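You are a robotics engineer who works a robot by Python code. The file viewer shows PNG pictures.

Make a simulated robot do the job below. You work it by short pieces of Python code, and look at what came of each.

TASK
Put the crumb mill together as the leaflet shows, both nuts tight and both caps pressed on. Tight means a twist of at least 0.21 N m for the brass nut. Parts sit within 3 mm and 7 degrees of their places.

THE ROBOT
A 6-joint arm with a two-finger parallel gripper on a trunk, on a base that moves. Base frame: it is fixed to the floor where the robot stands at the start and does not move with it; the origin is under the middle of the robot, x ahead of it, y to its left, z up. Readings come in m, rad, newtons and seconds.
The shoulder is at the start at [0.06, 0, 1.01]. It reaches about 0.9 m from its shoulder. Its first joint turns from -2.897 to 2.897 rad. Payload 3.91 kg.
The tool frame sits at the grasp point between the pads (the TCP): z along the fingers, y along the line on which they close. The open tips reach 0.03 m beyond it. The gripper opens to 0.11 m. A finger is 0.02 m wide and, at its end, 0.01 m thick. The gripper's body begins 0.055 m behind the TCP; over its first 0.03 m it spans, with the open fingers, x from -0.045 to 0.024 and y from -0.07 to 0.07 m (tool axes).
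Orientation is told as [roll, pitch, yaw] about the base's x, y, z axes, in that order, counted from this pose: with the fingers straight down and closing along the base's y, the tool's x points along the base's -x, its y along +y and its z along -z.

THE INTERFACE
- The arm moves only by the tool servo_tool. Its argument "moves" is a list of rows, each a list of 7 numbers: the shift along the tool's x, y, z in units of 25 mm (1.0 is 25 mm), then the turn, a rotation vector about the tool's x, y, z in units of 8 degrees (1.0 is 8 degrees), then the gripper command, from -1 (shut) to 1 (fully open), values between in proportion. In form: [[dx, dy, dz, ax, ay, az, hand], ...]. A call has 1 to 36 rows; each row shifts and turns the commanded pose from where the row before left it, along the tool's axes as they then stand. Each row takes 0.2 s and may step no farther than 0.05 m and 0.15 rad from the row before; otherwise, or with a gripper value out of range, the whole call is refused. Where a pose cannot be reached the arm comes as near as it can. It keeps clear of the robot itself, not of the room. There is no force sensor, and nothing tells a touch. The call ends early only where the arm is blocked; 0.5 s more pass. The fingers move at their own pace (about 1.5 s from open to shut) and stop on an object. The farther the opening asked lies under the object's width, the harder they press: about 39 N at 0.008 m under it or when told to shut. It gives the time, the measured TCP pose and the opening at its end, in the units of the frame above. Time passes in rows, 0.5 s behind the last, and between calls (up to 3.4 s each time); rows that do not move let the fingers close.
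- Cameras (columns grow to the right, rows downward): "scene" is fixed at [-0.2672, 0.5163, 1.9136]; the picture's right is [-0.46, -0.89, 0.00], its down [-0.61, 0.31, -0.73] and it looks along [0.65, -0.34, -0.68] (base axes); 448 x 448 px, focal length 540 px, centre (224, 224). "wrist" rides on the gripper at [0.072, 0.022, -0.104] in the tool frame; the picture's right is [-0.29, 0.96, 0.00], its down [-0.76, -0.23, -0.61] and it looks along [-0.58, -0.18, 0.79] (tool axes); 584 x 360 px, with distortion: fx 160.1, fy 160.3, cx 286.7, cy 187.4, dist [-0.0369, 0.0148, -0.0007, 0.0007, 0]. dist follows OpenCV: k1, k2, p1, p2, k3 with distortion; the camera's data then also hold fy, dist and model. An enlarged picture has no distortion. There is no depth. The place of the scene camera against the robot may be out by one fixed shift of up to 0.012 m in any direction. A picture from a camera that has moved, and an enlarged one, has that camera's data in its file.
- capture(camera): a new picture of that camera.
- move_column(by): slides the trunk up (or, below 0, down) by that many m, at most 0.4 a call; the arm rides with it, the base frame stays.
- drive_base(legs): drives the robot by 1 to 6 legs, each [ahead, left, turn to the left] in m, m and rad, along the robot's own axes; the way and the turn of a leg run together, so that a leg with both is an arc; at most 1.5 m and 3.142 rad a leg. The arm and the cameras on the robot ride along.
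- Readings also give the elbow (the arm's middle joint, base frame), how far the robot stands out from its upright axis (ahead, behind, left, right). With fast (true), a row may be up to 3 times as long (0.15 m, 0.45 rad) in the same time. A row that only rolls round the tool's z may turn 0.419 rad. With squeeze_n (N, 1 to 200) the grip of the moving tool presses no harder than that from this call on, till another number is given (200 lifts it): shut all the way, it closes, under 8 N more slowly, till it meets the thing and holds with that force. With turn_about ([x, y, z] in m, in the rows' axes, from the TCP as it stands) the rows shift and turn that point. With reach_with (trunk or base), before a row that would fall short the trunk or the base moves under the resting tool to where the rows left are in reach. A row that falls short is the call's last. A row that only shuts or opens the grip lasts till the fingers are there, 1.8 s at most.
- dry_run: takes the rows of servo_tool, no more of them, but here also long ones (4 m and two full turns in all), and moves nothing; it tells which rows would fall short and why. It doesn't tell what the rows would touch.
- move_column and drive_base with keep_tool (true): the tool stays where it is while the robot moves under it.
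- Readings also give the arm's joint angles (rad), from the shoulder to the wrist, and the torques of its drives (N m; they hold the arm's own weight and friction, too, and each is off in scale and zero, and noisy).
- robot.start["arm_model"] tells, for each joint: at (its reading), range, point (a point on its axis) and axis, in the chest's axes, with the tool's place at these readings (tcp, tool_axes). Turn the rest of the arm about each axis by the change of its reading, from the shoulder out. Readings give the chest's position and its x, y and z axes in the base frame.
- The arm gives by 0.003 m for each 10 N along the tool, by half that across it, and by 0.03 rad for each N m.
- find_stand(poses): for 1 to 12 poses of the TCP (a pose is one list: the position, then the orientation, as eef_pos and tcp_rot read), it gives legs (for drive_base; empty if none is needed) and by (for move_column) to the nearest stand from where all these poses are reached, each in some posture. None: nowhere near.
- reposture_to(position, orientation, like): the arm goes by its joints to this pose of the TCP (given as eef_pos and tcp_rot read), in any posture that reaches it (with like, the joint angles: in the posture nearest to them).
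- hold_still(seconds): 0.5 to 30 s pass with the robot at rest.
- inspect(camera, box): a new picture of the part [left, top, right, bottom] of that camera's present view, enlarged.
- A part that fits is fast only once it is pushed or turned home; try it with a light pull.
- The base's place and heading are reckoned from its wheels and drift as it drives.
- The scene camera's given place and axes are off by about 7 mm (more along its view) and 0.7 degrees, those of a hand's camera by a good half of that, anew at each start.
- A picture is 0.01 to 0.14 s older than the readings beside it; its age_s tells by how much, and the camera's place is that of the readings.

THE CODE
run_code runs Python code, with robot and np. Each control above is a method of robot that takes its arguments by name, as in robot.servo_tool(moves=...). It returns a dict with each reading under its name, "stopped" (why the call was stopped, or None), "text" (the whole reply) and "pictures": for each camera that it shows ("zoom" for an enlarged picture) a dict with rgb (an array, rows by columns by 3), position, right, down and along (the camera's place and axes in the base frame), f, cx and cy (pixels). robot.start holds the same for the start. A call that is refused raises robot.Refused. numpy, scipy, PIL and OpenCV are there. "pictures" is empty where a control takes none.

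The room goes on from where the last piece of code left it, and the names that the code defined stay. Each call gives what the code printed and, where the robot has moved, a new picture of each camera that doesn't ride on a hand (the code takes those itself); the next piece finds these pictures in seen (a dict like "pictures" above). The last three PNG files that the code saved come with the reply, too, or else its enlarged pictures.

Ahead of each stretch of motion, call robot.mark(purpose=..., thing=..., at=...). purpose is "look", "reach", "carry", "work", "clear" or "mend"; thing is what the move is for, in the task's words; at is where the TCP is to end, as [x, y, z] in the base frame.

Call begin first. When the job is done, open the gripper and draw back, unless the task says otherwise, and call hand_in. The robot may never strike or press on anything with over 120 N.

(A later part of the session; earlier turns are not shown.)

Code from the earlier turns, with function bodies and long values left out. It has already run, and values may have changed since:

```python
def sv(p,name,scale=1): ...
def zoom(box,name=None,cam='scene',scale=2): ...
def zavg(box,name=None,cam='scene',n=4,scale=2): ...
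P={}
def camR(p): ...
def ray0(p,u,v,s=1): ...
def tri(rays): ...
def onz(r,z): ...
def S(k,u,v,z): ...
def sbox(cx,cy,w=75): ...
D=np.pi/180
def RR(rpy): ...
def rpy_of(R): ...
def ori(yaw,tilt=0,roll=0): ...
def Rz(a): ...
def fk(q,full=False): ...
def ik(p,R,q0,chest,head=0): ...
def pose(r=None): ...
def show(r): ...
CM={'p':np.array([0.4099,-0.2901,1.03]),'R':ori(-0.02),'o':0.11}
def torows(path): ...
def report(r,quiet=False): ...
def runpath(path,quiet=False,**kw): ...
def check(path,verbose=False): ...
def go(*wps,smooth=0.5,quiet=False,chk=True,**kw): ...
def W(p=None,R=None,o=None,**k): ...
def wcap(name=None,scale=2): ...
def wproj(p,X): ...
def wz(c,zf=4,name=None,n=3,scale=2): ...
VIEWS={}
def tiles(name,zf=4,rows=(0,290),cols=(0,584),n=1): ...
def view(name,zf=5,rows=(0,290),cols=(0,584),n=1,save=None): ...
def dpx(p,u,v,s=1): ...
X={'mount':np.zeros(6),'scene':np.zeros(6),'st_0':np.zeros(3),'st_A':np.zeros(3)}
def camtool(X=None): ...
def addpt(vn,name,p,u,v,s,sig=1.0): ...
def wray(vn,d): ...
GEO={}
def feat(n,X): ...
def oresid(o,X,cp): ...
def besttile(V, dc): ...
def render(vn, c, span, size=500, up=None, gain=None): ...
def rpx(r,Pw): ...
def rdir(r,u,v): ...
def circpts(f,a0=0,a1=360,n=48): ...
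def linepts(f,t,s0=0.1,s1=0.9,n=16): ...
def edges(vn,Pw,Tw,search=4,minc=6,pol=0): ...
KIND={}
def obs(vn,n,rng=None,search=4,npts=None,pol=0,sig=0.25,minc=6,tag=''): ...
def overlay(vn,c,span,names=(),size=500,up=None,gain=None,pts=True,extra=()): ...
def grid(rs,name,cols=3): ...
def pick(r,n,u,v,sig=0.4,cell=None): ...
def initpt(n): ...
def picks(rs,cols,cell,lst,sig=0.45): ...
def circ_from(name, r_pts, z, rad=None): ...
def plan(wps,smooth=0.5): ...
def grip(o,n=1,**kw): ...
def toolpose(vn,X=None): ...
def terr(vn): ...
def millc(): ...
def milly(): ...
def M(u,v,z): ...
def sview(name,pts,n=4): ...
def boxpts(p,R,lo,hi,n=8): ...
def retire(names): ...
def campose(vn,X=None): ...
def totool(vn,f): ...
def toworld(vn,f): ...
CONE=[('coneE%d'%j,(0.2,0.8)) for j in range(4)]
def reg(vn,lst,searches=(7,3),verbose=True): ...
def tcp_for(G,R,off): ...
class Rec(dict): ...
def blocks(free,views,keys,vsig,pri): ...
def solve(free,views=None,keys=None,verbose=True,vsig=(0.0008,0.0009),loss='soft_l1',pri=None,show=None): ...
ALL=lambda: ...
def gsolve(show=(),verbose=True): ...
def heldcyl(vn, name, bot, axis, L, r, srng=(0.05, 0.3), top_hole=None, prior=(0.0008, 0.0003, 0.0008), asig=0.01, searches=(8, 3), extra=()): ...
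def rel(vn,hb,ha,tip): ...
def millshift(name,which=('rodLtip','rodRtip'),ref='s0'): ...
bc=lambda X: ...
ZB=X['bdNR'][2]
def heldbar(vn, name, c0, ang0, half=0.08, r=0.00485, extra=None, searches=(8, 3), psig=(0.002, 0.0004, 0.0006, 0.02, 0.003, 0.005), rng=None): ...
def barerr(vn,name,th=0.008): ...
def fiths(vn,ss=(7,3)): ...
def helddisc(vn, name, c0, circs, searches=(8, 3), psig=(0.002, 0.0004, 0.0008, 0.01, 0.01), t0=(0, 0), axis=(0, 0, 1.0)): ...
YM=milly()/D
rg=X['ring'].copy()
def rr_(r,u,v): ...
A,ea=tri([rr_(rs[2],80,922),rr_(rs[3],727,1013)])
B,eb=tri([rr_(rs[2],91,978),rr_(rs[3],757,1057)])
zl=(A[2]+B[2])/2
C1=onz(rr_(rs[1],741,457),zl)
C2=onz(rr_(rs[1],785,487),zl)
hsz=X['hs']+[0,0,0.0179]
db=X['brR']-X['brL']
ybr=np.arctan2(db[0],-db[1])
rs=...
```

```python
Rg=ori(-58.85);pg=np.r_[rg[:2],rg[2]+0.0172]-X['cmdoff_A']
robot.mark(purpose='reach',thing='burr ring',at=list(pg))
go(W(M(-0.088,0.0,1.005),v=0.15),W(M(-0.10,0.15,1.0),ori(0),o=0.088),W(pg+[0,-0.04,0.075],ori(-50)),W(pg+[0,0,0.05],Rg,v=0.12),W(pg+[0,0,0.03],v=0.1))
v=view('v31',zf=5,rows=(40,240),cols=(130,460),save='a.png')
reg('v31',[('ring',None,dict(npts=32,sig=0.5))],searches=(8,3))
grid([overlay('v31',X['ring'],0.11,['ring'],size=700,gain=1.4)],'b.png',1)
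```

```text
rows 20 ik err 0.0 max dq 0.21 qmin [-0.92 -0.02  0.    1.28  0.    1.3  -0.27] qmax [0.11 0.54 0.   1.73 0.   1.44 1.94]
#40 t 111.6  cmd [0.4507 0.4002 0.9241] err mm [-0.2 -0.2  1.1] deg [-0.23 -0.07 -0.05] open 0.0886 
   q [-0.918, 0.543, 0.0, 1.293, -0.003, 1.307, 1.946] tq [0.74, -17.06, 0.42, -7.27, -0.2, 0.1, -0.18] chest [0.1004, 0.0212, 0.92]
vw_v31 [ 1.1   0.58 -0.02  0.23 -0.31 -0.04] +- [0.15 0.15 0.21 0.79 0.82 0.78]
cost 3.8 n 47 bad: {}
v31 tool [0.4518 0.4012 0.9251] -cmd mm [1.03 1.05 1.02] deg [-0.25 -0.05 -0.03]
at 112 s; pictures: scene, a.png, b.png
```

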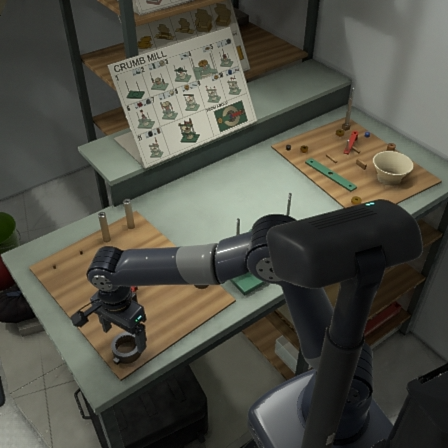

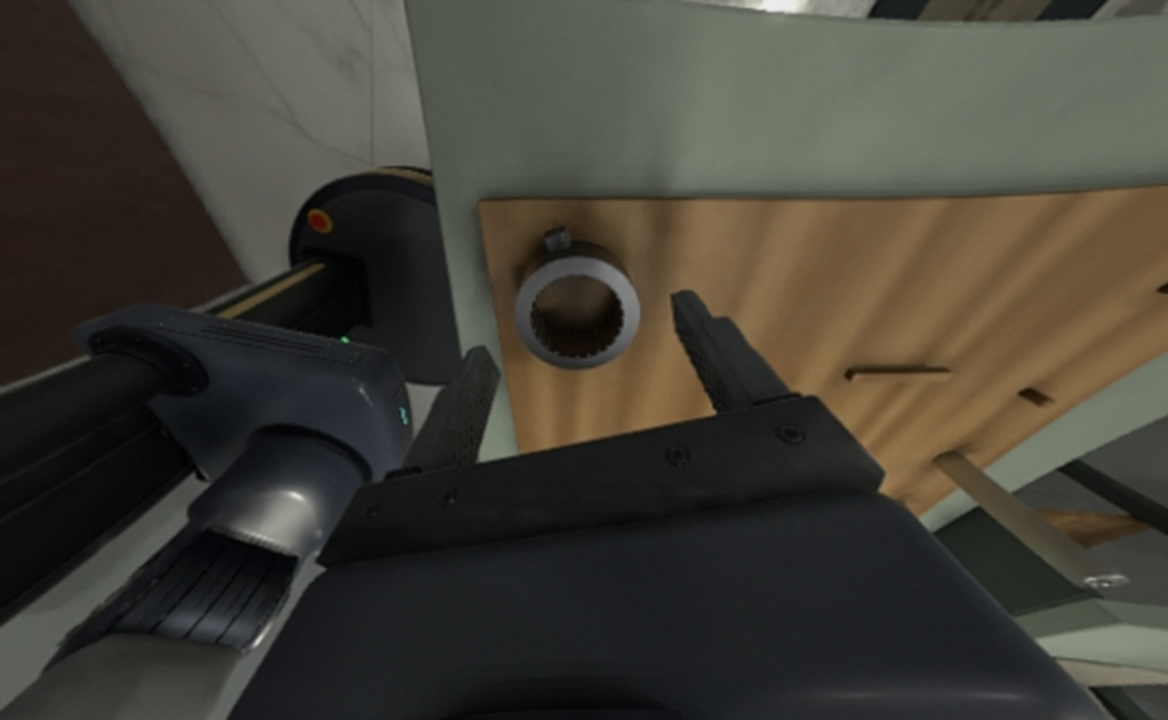

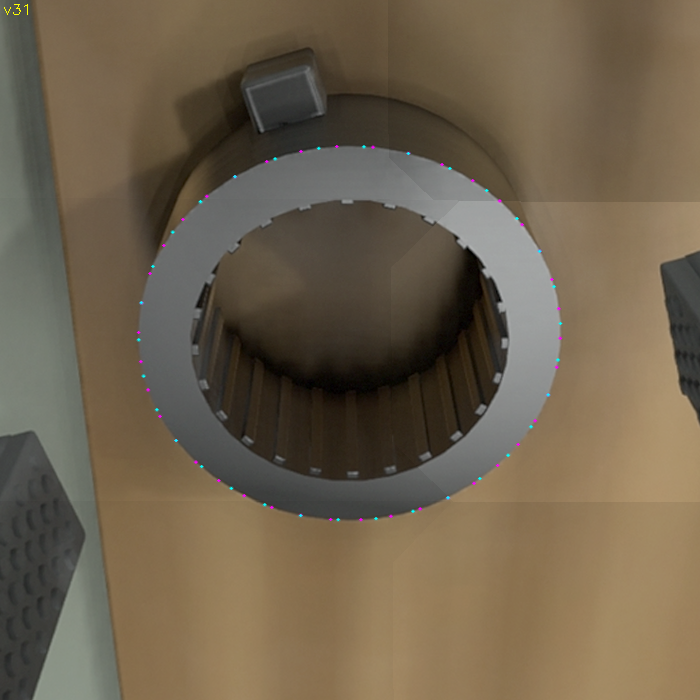

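```python
pg=np.r_[rg[:2],rg[2]+0.0172]-(toolpose('v31')[0]-CM['p'])*[1,0.8,0.6]
go(W(pg,v=0.06))
grip(0.057,squeeze_n=38)
v=view('v32',zf=6,rows=(100,230),cols=(215,365));terr('v32')
c0=totool('v32',rg);print(c0);c0[1]=0
RGC={'O':(0,0.03301,[(-70,70),(110,250)])}
helddisc('v32','Hrg',c0,RGC)
rs=[overlay('hv32',X['Hrg'][:3]+[0.005,0,0],0.1,['HrgO'],size=700,gain=1.5),overlay('hv32',X['Hrg'][:3]+[0.037,0,0.0167],0.03,[],size=700,gain=1.8)];grid(rs,'b.png',2)
```

```text
rows 6 ik err 0.0 max dq 0.02 qmin [-0.92  0.54  0.    1.3   0.    1.22  1.94] qmax [-0.92  0.57  0.    1.35  0.    1.3   1.94]
#41 t 113.1  cmd [0.4505 0.3993 0.8935] err mm [-0.   1.2 -0.7] deg [-0.17 -0.17 -0.05] open 0.0886 
   q [-0.916, 0.571, 0.0, 1.349, -0.003, 1.222, 1.946] tq [0.62, -16.67, 0.47, -6.82, -0.22, 0.04, -0.17] chest [0.1004, 0.0213, 0.92]
#42 t 113.9  cmd [0.4505 0.3993 0.8935] err mm [-0.1  1.3 -0.4] deg [-0.26 -0.23 -0.05] open 0.0653 
   q [-0.918, 0.571, 0.0, 1.349, -0.003, 1.223, 1.946] tq [0.28, -17.6, 0.27, -6.63, -0.17, 0.01, -0.1] chest [0.1004, 0.0213, 0.92]
v32 tool [0.4507 0.3994 0.8938] -cmd mm [0.22 0.1  0.3 ] deg [-0.32  0.02 -0.02]
[0.0003 0.0011 0.0169]
Hrg [ 0.44 -0.15 17.18  4.25  2.17] +- [0.08 0.04 0.15 3.19 2.68]
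cost 1.2 n 34 bad: {}
at 114 s; pictures: scene, b.png
```

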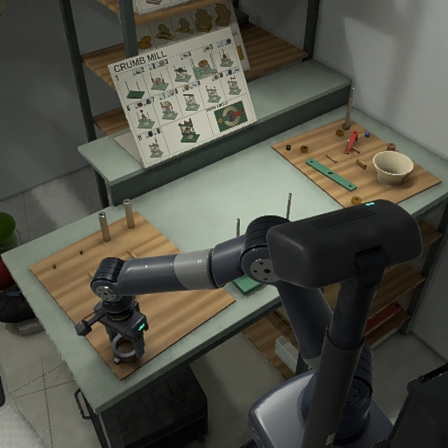

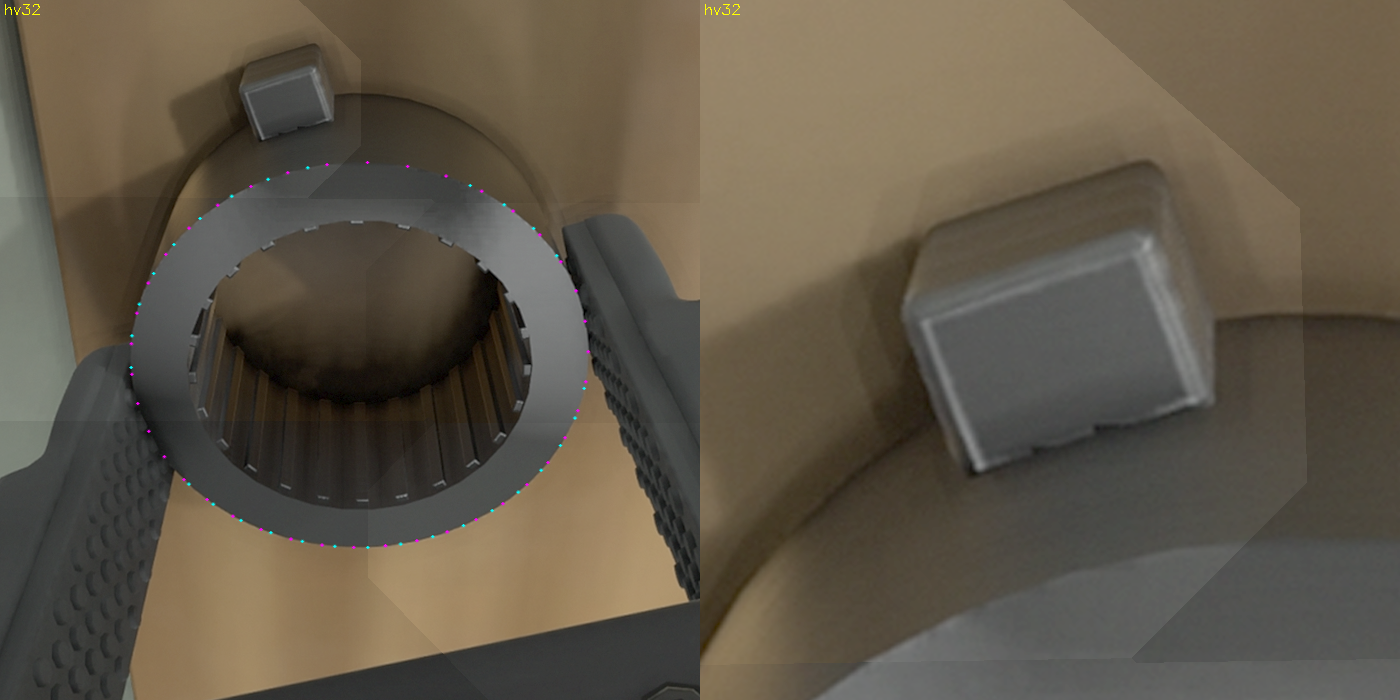

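```python
q=np.array([onz(rr_(rs[1],u,v),X['Hrg'][2]+0.0167) for u,v in[(925,320),(1138,248),(1193,403),(978,467)]])-X['Hrg'][:3];print(q*1000)
la=np.arctan2(q[:,1].mean(),q[:,0].mean());print('lug angle in tool',la/D)
Rp=ori(YM)@Rz(-la)
tgt=X['hs']+[0,0,0.018+0.0045+0.030]
pp=tcp_for(tgt,Rp,X['Hrg'][:3])-[0.0005,0.0007,0.0005];print(pp)
robot.mark(purpose='carry',thing='burr ring',at=list(pp-[0,0,0.02]))
go(W(pg+[0,0,0.04],v=0.1),W(M(-0.095,0.22,1.0),ori(-22)),W(M(-0.10,0.09,1.012),ori(3)),W(M(-0.08,0.0,1.012),Rp),W(pp+[0,0,0.014],v=0.1),W(pp,v=0.05))
v=view('v33',zf=6,rows=(80,240),cols=(170,470),save='a.png')
helddisc('v33','Hrg',X['Hrg'][:3],RGC,t0=X['Hrg'][3:],searches=(4,2))
reg('v33',[('rodL',(0.45,0.85),dict(minc=4)),('rodR',(0.42,0.65),dict(minc=4))]+CONE,searches=(7,3))
ax=feat('HrgA',X);c=toworld('v33',X['Hrg'][:3]+0.03*ax);d=X['hs']-c;print('ring bottom-housing',-d*1000,'tilt',(toolpose('v33')[1]@ax)[:2]/D)
grid([overlay('hv33',X['Hrg'],0.12,['HrgO'],size=700,gain=1.4),overlay('v33',X['hs'],0.22,['rodL','rodR','hsO','hsI'],size=700,gain=1.3)],'b.png',2)
```

```text
[[39.9412 -4.6541 16.7   ]
 [40.1287  5.0245 16.7   ]
 [32.8252  5.0716 16.7   ]
 [32.937  -4.7025 16.7   ]]
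lug angle in tool 0.2905487653139387
[ 0.5591 -0.009   0.9933]
rows 23 ik err 0.0 max dq 0.23 qmin [-0.92 -0.03  0.    1.32  0.    1.23 -0.28] qmax [0.12 0.57 0.   1.71 0.   1.46 1.94]
#43 t 119.4  cmd [ 0.5591 -0.009   0.9933] err mm [1.3 0.3 1.3] deg [-0.12  0.04  0.  ] open 0.0653 
   q [0.073, 0.283, 0.0, 1.435, 0.0, 1.422, -0.239] tq [0.47, -13.79, 0.25, -9.14, -0.23, 0.1, -0.18] chest [0.0993, 0.0203, 0.9211]
Hrg [ 0.32 -0.17 17.15  5.56  0.13] +- [0.08 0.05 0.17 3.31 2.81]
cost 1.7 n 34 bad: {}
vw_v33 [1.2  0.34 0.44 1.35 0.58 0.11] +- [0.1  0.13 0.29 0.84 0.68 0.5 ]
cost 11.1 n 95 bad: {}
v33 tool [ 0.5606 -0.0094  0.9943] -cmd mm [ 1.51 -0.4   0.99] deg [-0.11 -0.01  0.01]
ring bottom-housing [ 0.9847 -1.2104 23.0204] tilt [-0.3022 -0.1539]
at 119 s; pictures: scene, a.png, b.png
```

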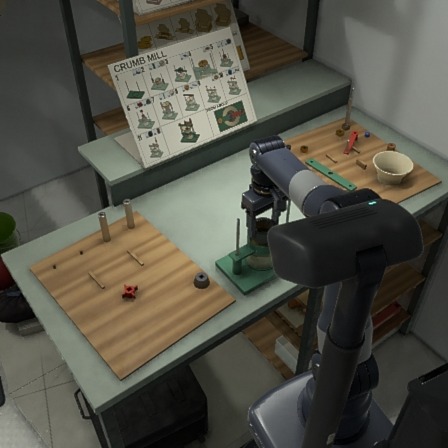

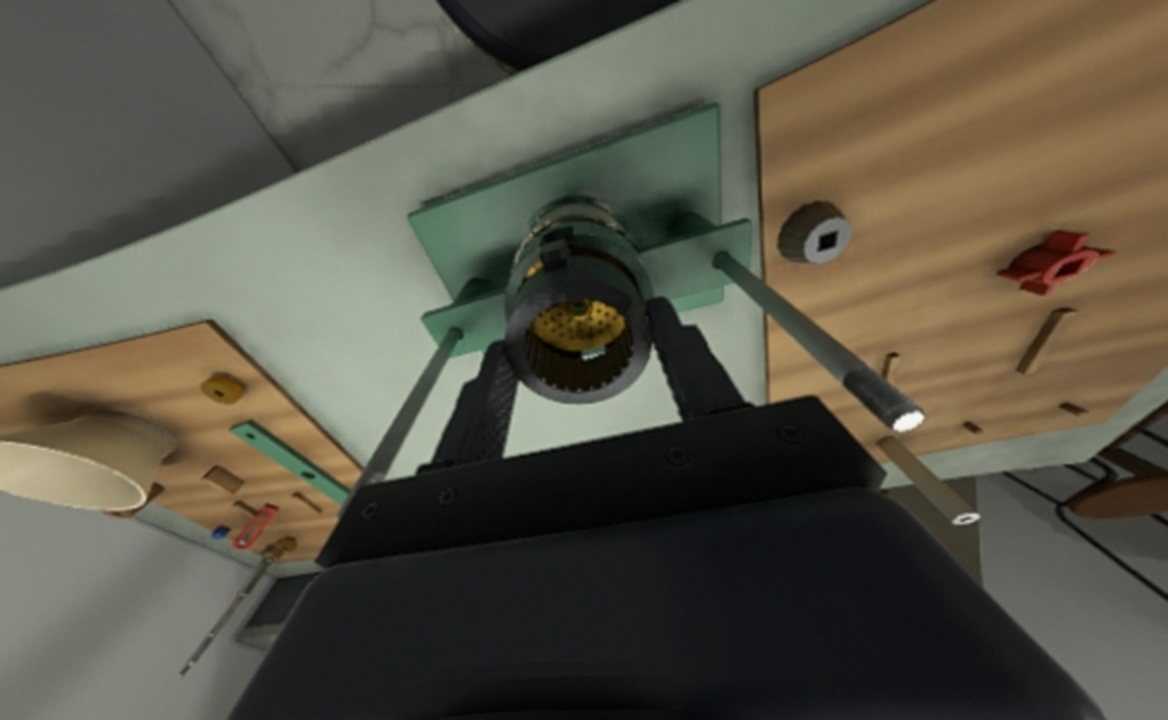

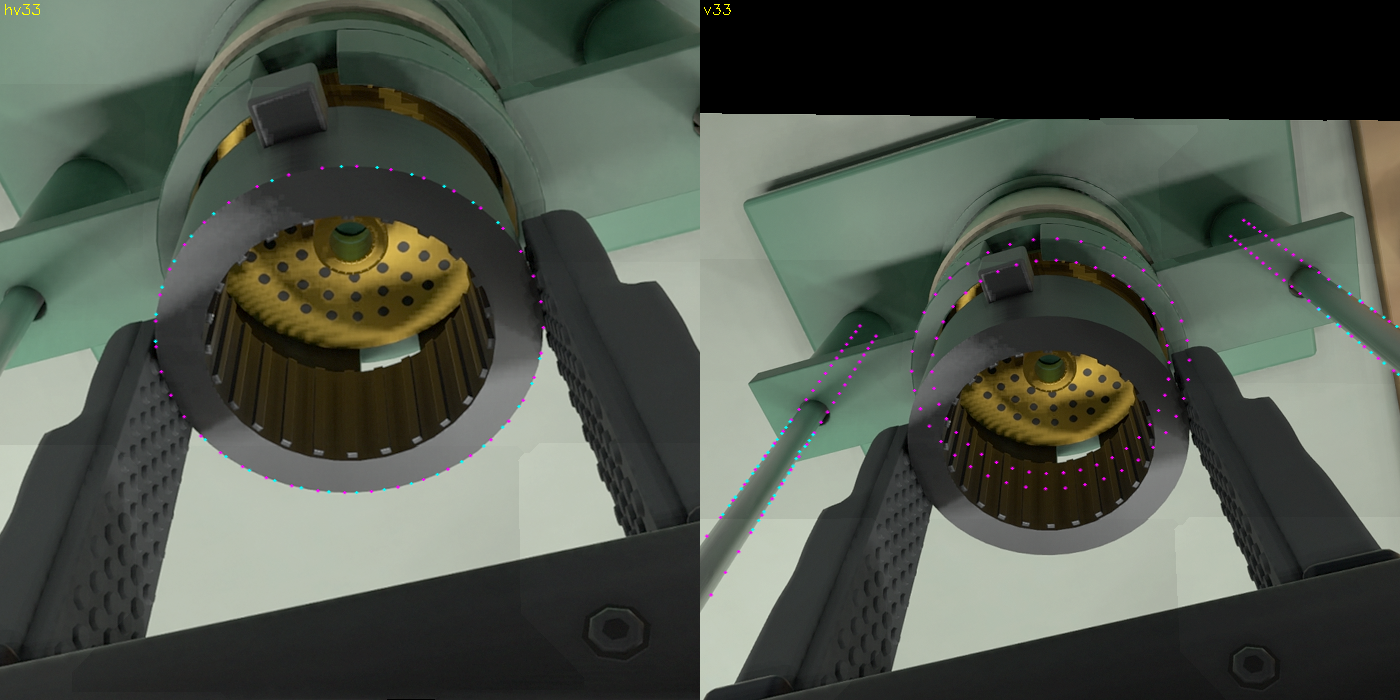

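```python
go(W(CM['p']+[d[0],d[1],-0.003],v=0.02),smooth=0.2)
v=view('v34',zf=6,rows=(80,240),cols=(170,470))
reg('v34',[('rodL',(0.45,0.85),dict(minc=4)),('rodR',(0.42,0.65),dict(minc=4))]+CONE,searches=(7,3))
c=toworld('v34',X['Hrg'][:3]+0.03*ax);d=X['hs']-c;print('ring bottom-housing',-d*1000)
grid([overlay('v34',X['hs']+[0,0,0.018],0.11,['hsO','hsI'],size=700,gain=1.4)],'b.png',1)
```

```text
rows 2 ik err 0.0 max dq 0.01 qmin [ 0.07  0.28  0.    1.44  0.    1.41 -0.24] qmax [ 0.07  0.28  0.    1.45  0.    1.41 -0.24]
#44 t 120.3  cmd [ 0.5581 -0.0078  0.9903] err mm [2.8 0.2 0.4] deg [-0.1  -0.08  0.12] open 0.0653 
   q [0.07, 0.283, 0.0, 1.445, 0.0, 1.412, -0.237] tq [0.83, -14.1, 0.21, -8.62, -0.19, -0.02, -0.18] chest [0.0993, 0.0203, 0.9211]
vw_v34 [ 0.86 -0.43 -0.12  0.12 -0.56  0.01] +- [0.09 0.11 0.22 0.63 0.66 0.5 ]
cost 10.1 n 95 bad: {}
v34 tool [ 0.5598 -0.0081  0.991 ] -cmd mm [ 1.69 -0.36  0.75] deg [-0.1  -0.03  0.01]
ring bottom-housing [ 0.19    0.048  19.7832]
at 120 s; pictures: scene, b.png
```

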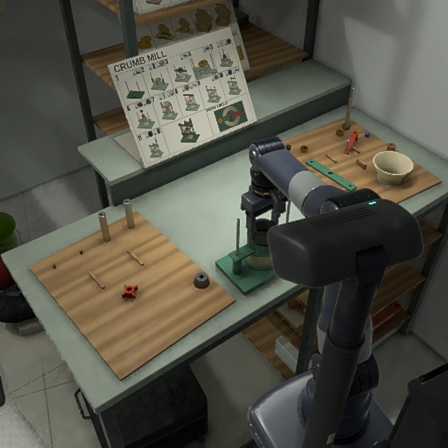

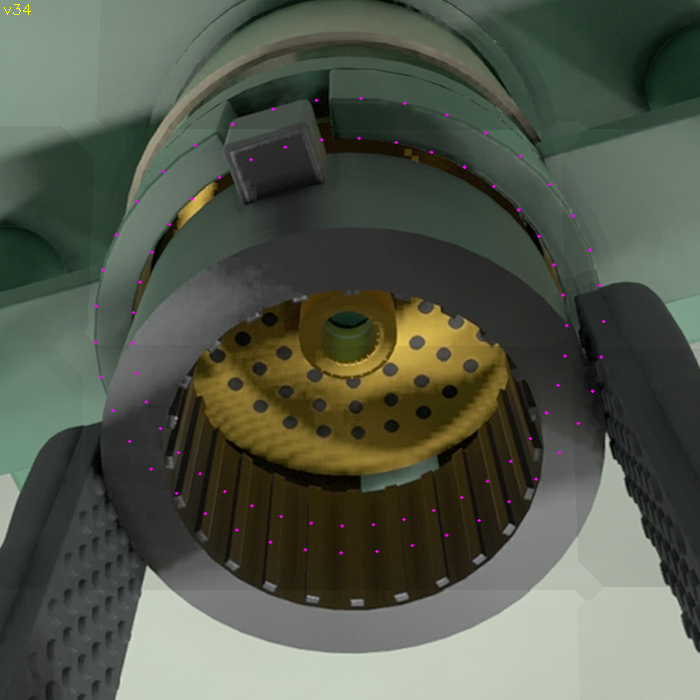

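```python
go(W(CM['p']+[d[0],d[1],-0.0168],v=0.02),smooth=0.3)
robot.mark(purpose='clear',thing='burr ring',at=list(CM['p']+[0,0,0.04]))
go(W(o=0.08,T=0.4),W(CM['p']+[0,0,0.04],v=0.1),smooth=0.3)
v=view('v35',zf=6,rows=(60,290),cols=(0,470),save='a.png')
reg('v35',[('rodL',(0.45,0.85),dict(minc=4)),('rodR',(0.42,0.65),dict(minc=4))]+CONE,searches=(7,3))
X['rg2']=np.r_[X['hs']+[0,0,0.033]];KIND['rg2O']='circ';GEO['rg2O']=lambda X:np.r_[X['rg2'],0.03301]
for s in(7,3): obs('v35','rg2O',search=s,sig=0.4);solve(['rg2'],pri={},verbose=s==3)
print(X['rg2']-X['hs'])
grid([overlay('v35',X['hs']+[0,0,0.018],0.11,['hsO','rg2O','sv2H'],size=700,gain=1.4)],'b.png',1)
```

```text
rows 6 ik err 0.0 max dq 0.01 qmin [ 0.07  0.29  0.    1.45  0.    1.36 -0.24] qmax [ 0.07  0.3   0.    1.49  0.    1.41 -0.24]
#45 t 122.0  cmd [ 0.5579 -0.0078  0.9735] err mm [1.2 0.4 0.3] deg [-0.12  0.04  0.  ] open 0.0653 
   q [0.07, 0.293, 0.0, 1.484, 0.0, 1.363, -0.236] tq [-0.1, -14.23, 0.54, -8.47, -0.28, -0.01, -0.06] chest [0.0993, 0.0203, 0.9211]
rows 6 ik err 0.0 max dq 0.05 qmin [ 0.07  0.27  0.    1.4   0.    1.36 -0.24] qmax [ 0.07  0.3   0.    1.49  0.    1.48 -0.24]
#46 t 123.9  cmd [ 0.5579 -0.0078  1.0135] err mm [2.3 1.  1.1] deg [-0.12  0.04  0.  ] open 0.0796 
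   q [0.07, 0.269, 0.0, 1.391, -0.002, 1.482, -0.236] tq [-0.09, -11.66, 0.37, -7.81, -0.21, 0.12, -0.09] chest [0.0992, 0.0203, 0.9211]
vw_v35 [ 0.12  1.3  -0.38  0.27 -0.39  0.06] +- [0.11 0.12 0.24 0.67 0.63 0.49]
cost 10.2 n 95 bad: {}
v35 tool [ 0.5592 -0.0077  1.0145] -cmd mm [1.34 0.11 1.04] deg [-0.17  0.02 -0.06]
rg2 [558.65  -8.05 956.01] +- [0.08 0.04 0.16]
cost 2.0 n 31 bad: {}
[-0.0005  0.0005  0.0319]
at 124 s; pictures: scene, a.png, b.png
```

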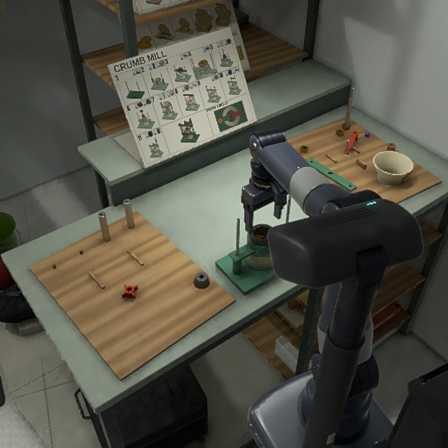

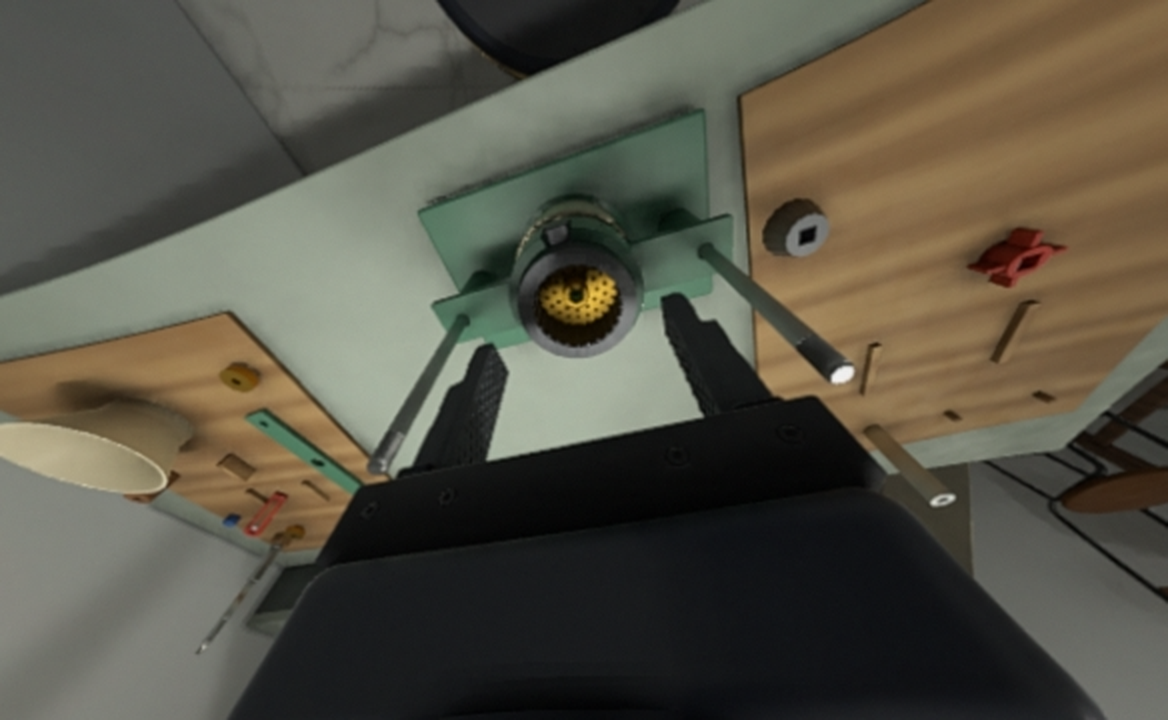

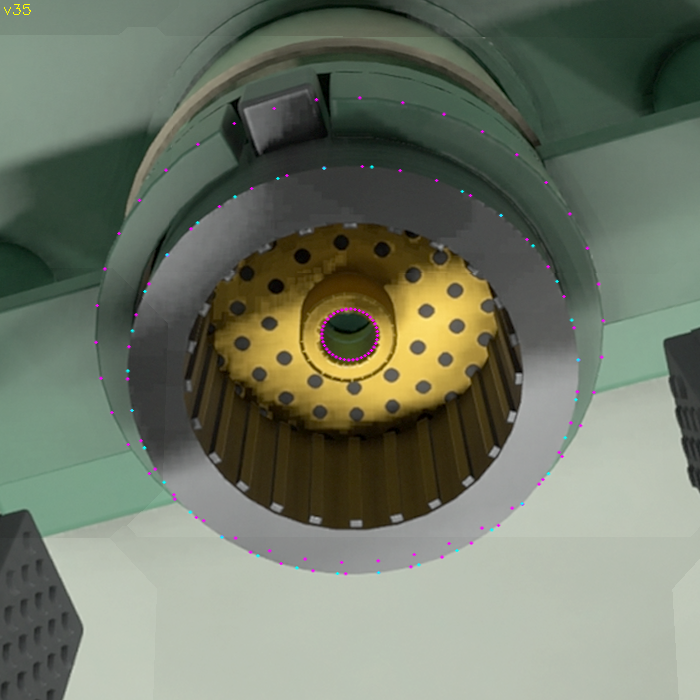

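```python
def spx(k,u,v,s=2.5): return wray('s0',dpx(P[k],u,v,s))
f0=onz(spx('s_crank',540,640),ZB+0.002);print(f0)
sh=np.r_[f0[:2],0.93]
rs=[overlay(v,sh,0.21,[],size=700,up=(0,0,1),gain=1.3) for v in('s0','v17','v35')];grid(rs,'a.png',3)
rs2=[overlay(v,[0.86,-0.5,0.86],0.42,[],size=800,up=(0,0,1),gain=1.2) for v in('v17','v35')];grid(rs2,'b.png',2)
```

```text
[ 0.9803 -0.5868  0.8497]
at 124 s; pictures: b.png
```

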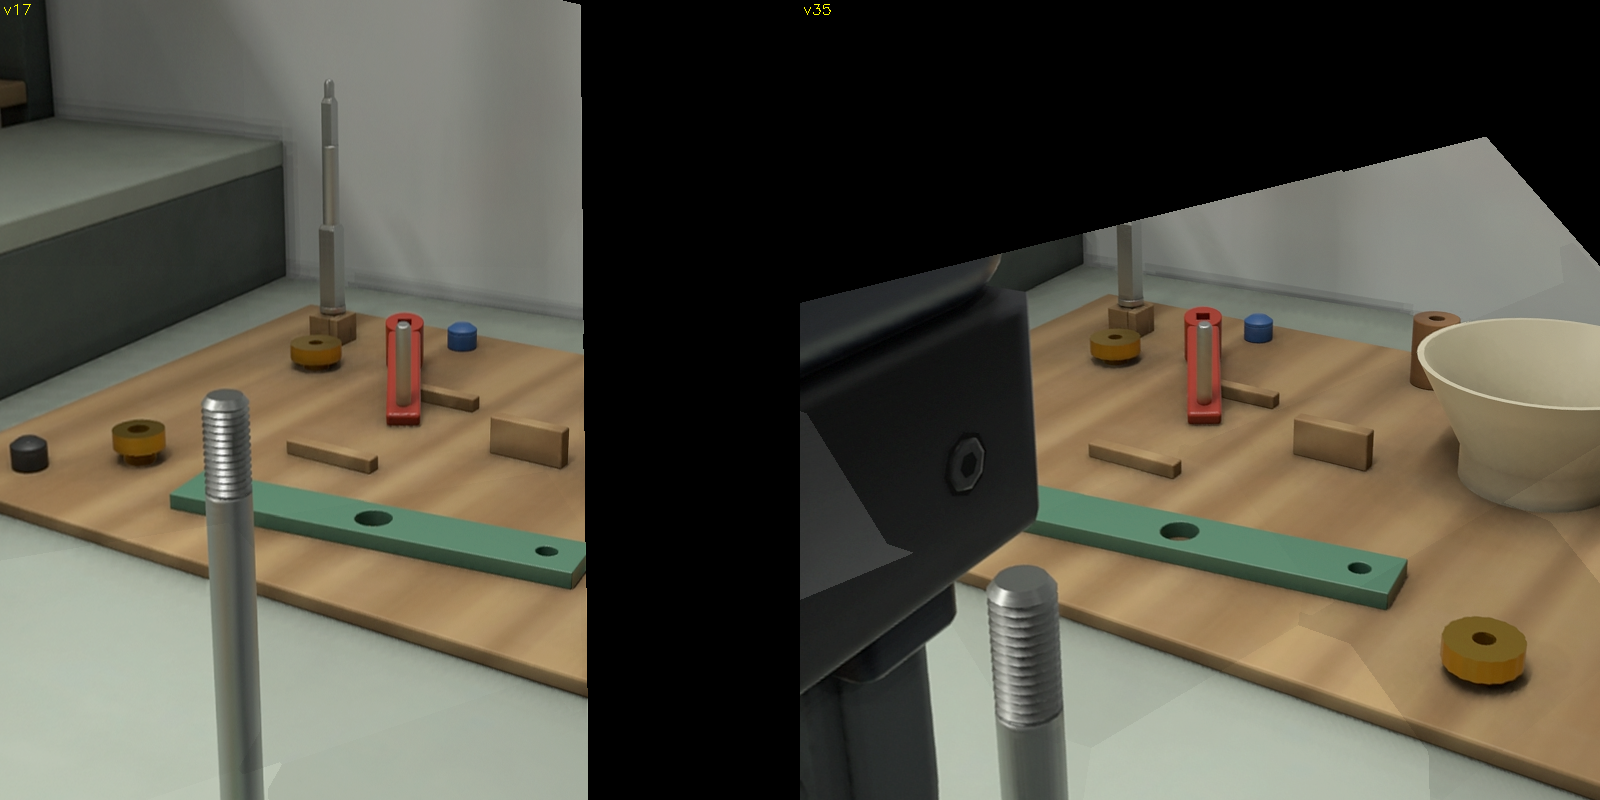

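```python
rs=[overlay(v,sh,0.19,[],size=900,up=(0,0,1),gain=1.3) for v in('s0','v17')];grid(rs,'a.png',2)
ini={'barA':('s_right',275,604,0.008),'barC':('s_right',398,681,0.008),'barB':('s_right',528,762,0.008),'bush':('s_right',227,512,0.02),'nutF':('s_right',461,407,0.016),'grip':('s_right',801,494,0.04),'pin':('s_right',515,465,0.05),'chub':('s_right',560,414,0.03)}
for n,(k,u,v,h) in ini.items(): X[n]=onz(spx(k,u,v),ZB+h)
rs2=[overlay(v,X[n],0.04,[],size=225,up=(0,0,1),gain=1.3) for v in('s0','v2','v17','v1','v35') for n in ini];grid(rs2,'b.png',8)
```

```text
at 124 s; pictures: a.png, b.png
```

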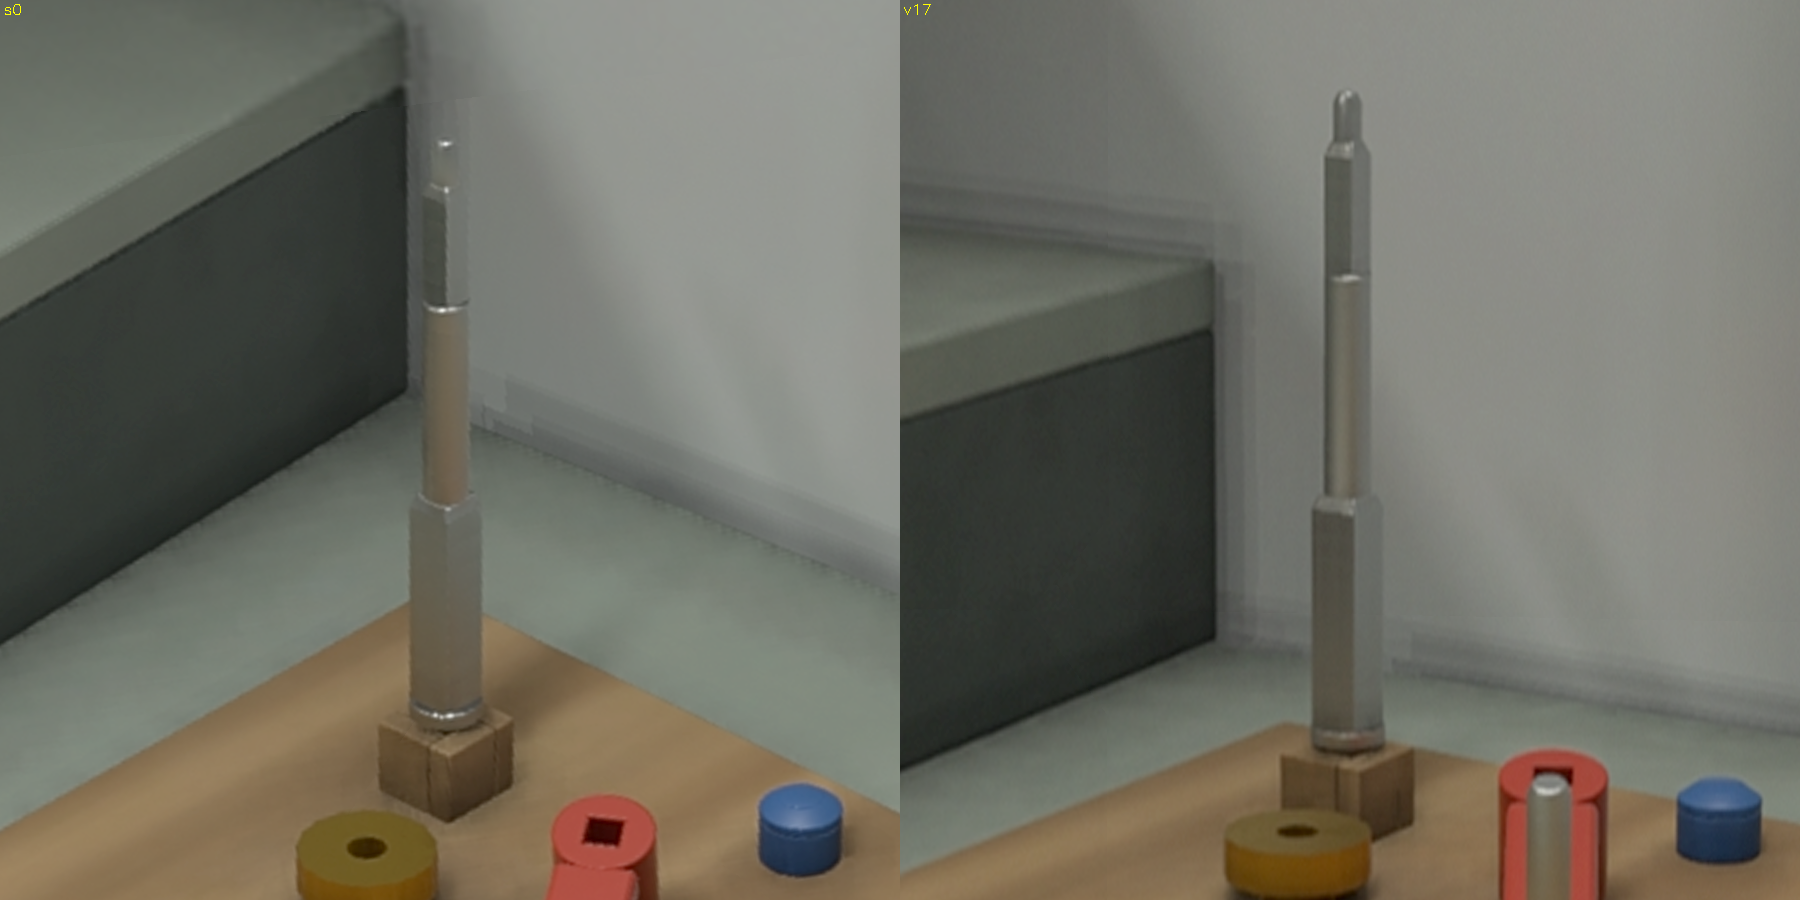

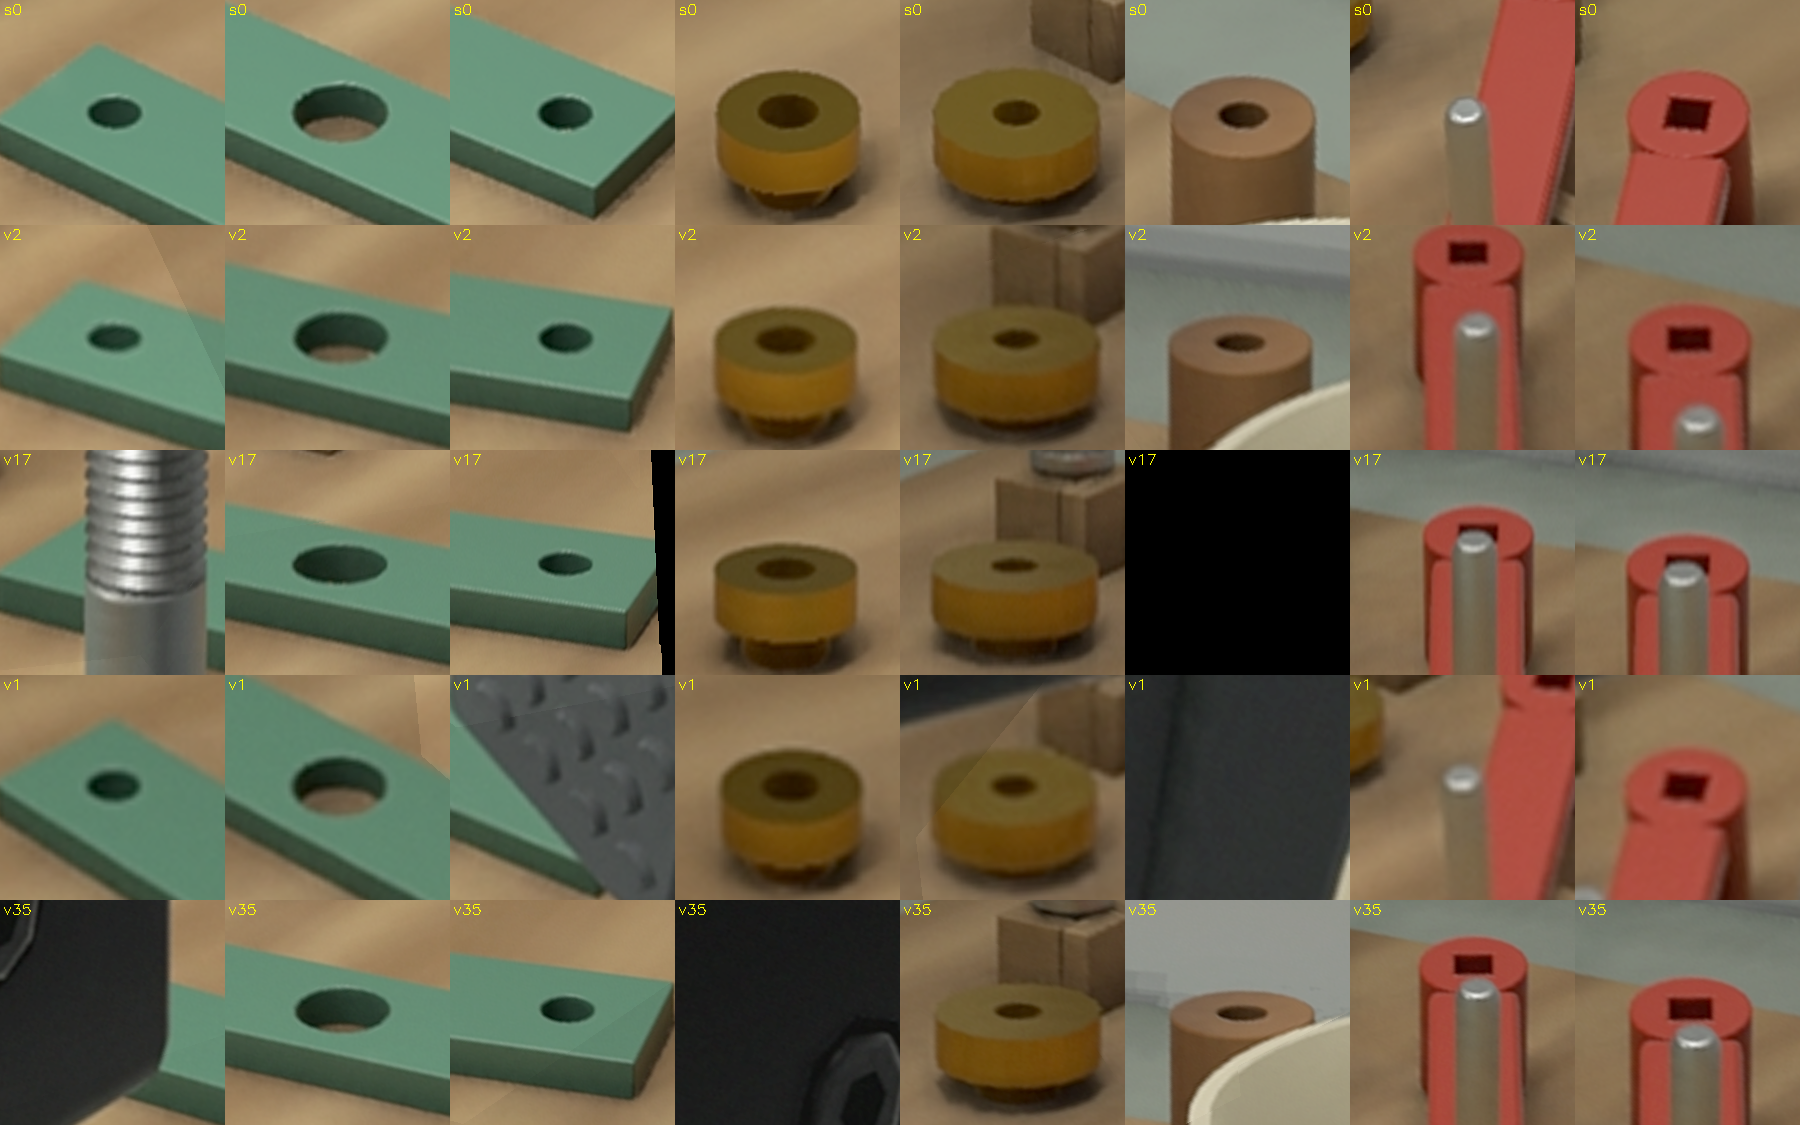

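```python
picks(rs2,8,225,[('barA',114,112),('barC',340,113),('barB',565,113),('bush',788,111),('nutF',1016,112),('grip',1243,115),('pin',1466,109),('chub',1689,114),
('barA',113,338),('barC',341,338),('barB',566,339),('bush',786,340),('nutF',1016,339),('grip',1241,343),('pin',1477,322),('chub',1690,339),
('barC',340,564),('barB',565,564),('bush',786,569),('nutF',1014,565),('pin',1474,540),
('barA',113,786),('barC',339,786),('bush',791,786),('nutF',1014,786),('pin',1463,777),('chub',1686,787),
('barC',343,1010),('barB',567,1009),('nutF',1018,1011),('grip',1242,1013),('pin',1477,988),('chub',1691,1008)],sig=0.5)
picks(rs,2,900,[('shtip',447,143),('shtip',1347,93)],sig=0.8);initpt('shtip')
_=gsolve(list(ini)+['shtip','mount','bdNR','nutN','rodLtip','rodRtip','hs','rg2','red','tube1','tube2']);ZB=X['bdNR'][2]
def heightat(r,u,v,xy):
    o,d=rr_(r,u,v);s=((xy-o[:2])@d[:2])/(d[:2]@d[:2]);q=o+s*d;return q[2]-ZB,np.linalg.norm(q[:2]-xy)
xy=X['shtip'][:2]
for n,a,b in[('tip',(447,143),(1347,92)),('sq top chamfer',(446,183),(1347,141)),('sq top',(446,194),(1347,155)),('sq bottom',(446,301),(1347,272)),('big chamfer',(446,493),(1347,494)),('big top',(446,505),(1347,508)),('collar top',(446,708),(1348,730)),('collar bot',(446,717),(1348,741)),('block',(446,721),(1348,750))]:
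    print(n,np.round(np.array(heightat(rs[0],*a,xy))*1000,1),np.round(np.array(heightat(rs[1],*b,xy))*1000,1))
```

```text
mount [-3.23 -3.41 -2.67  0.88  2.7   0.32] +- [0.27 0.41 0.41 0.37 0.52 0.48]
red [605.1  340.   870.03] +- [0.45 0.37 0.65]
tube2 [818.32 333.19 944.14] +- [0.42 0.36 0.57]
nutN [ 638.18 -375.41  863.38] +- [0.86 0.99 1.09]
rodRtip [ 570.9   -87.37 1045.39] +- [0.39 0.37 0.52]
bdNR [474.1 109.8 847.9] +- [0.58 0.56 0.95]
rodLtip [ 545.03   70.39 1045.56] +- [0.34 0.33 0.51]
tube1 [838.37 255.89 944.11] +- [0.43 0.36 0.57]
hs [558.82  -8.29 924.11] +- [0.36 0.35 0.56]
rg2 [558.29  -7.86 955.88] +- [0.36 0.34 0.53]
barA [ 861.62 -365.3   855.65] +- [1.77 1.42 1.59]
barC [ 783.16 -383.92  856.19] +- [1.   1.03 0.96]
barB [ 705.66 -403.03  856.21] +- [0.84 1.04 0.92]
bush [ 926.62 -377.82  865.35] +- [1.37 1.12 1.07]
nutF [ 953.07 -539.22  863.64] +- [1.36 1.36 1.  ]
grip [ 787.34 -621.12  886.75] +- [1.03 1.31 0.93]
pin [ 851.42 -491.91  905.45] +- [1.05 1.13 0.84]
chub [ 907.31 -564.79  878.84] +- [1.34 1.42 1.04]
shtip [ 976.37 -581.94 1006.97] +- [1.89 1.83 1.2 ]
cost 256.7 n 3160 bad: {('v11', 'rodRtip'): 2.0}
tip [159.    0.2] [159.4   0.5]
sq top chamfer [149.6   0.1] [149.2   0.5]
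sq top [147.    0.1] [146.3   0.5]
sq bottom [121.6   0.1] [121.8   0.5]
big chamfer [75.1  0.1] [74.4  0.5]
big top [72.2  0.1] [71.4  0.5]
collar top [21.7  0.1] [22.8  0.3]
collar bot [19.4  0.1] [20.4  0.3]
block [18.4  0.1] [18.4  0.3]
at 124 s; pictures: none, as the robot has not moved
```

```python
VIEWS['s35']=dict(cam='scene',raw=P['s_base'],tiles=[zavg([150,250,348,448],None),zavg([250,150,448,348],None)],stand='S')
sv(VIEWS['s35']['tiles'][0],'a.png',2)
rs=[overlay('v1',[0.5,-0.35,0.4],1.2,[],size=800,gain=1.8),overlay('v2',[0.35,-0.1,0.4],1.4,[],size=800,gain=1.8)];grid(rs,'b.png',2)
def Mi(q): c=millc();return np.r_[(Rz(-milly())@np.r_[q[:2]-c[:2],0])[:2],q[2]]
ZT=ZB-0.006
for k,u,v in[('s_base',1120,905),('s_base',760,1120),('s_left',340,1110),('s_left',1120,660),('s_right',540,238),('s_right',1070,560),('s_right',0,447),('s_right',515,222)]: q=onz(spx(k,u,v),ZT);print(k,q,Mi(q))
raw0=dict(P['w0_a']);raw0['dist']=1
for u,v,z in[(632,208,0.0),(632,208,0.1),(480,288,0.0),(480,288,0.1),(840,98,0),(840,98,0.1),(630,126,0.2),(630,126,0.3)]: q=onz(wray('w0',dpx(raw0,u,v,2)),z);print((u,v),q,Mi(q))
```

```text
s_base [ 0.4625 -0.1166  0.8419] [-0.1117 -0.0912  0.8419]
s_base [0.4427 0.0023 0.8419] [-0.112   0.0293  0.8419]
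s_left [0.3671 0.5097 0.8419] [-0.1045  0.5423  0.8419]
s_left [0.4275 0.1091 0.8419] [-0.1097  0.1372  0.8419]
s_right [ 1.0996 -0.7     0.8419] [ 0.4226 -0.77    0.8419]
s_right [ 0.7295 -0.7553  0.8419] [ 0.0484 -0.7647  0.8419]
s_right [ 1.0555 -0.3225  0.8419] [ 0.4402 -0.3904  0.8419]
s_right [ 1.12   -0.6975  0.8419] [ 0.4432 -0.7709  0.8419]
(632, 208) [ 0.4933 -0.1514  0.    ] [-0.0869 -0.1306  0.    ]
(632, 208) [ 0.4721 -0.1626  0.1   ] [-0.1097 -0.1382  0.1   ]
(480, 288) [ 0.6034 -0.7868  0.    ] [-0.0811 -0.7754  0.    ]
(480, 288) [ 0.5731 -0.7461  0.1   ] [-0.1044 -0.7303  0.1   ]
(840, 98) [0.3794 0.4885 0.    ] [-0.0958  0.5193  0.    ]
(840, 98) [0.3675 0.425  0.1   ] [-0.1179  0.4586  0.1   ]
(630, 126) [ 0.2611 -0.1433  0.2   ] [-0.3148 -0.085   0.2   ]
(630, 126) [ 0.2584 -0.1575  0.3   ] [-0.3197 -0.0986  0.3   ]
at 124 s; pictures: a.png, b.png
```

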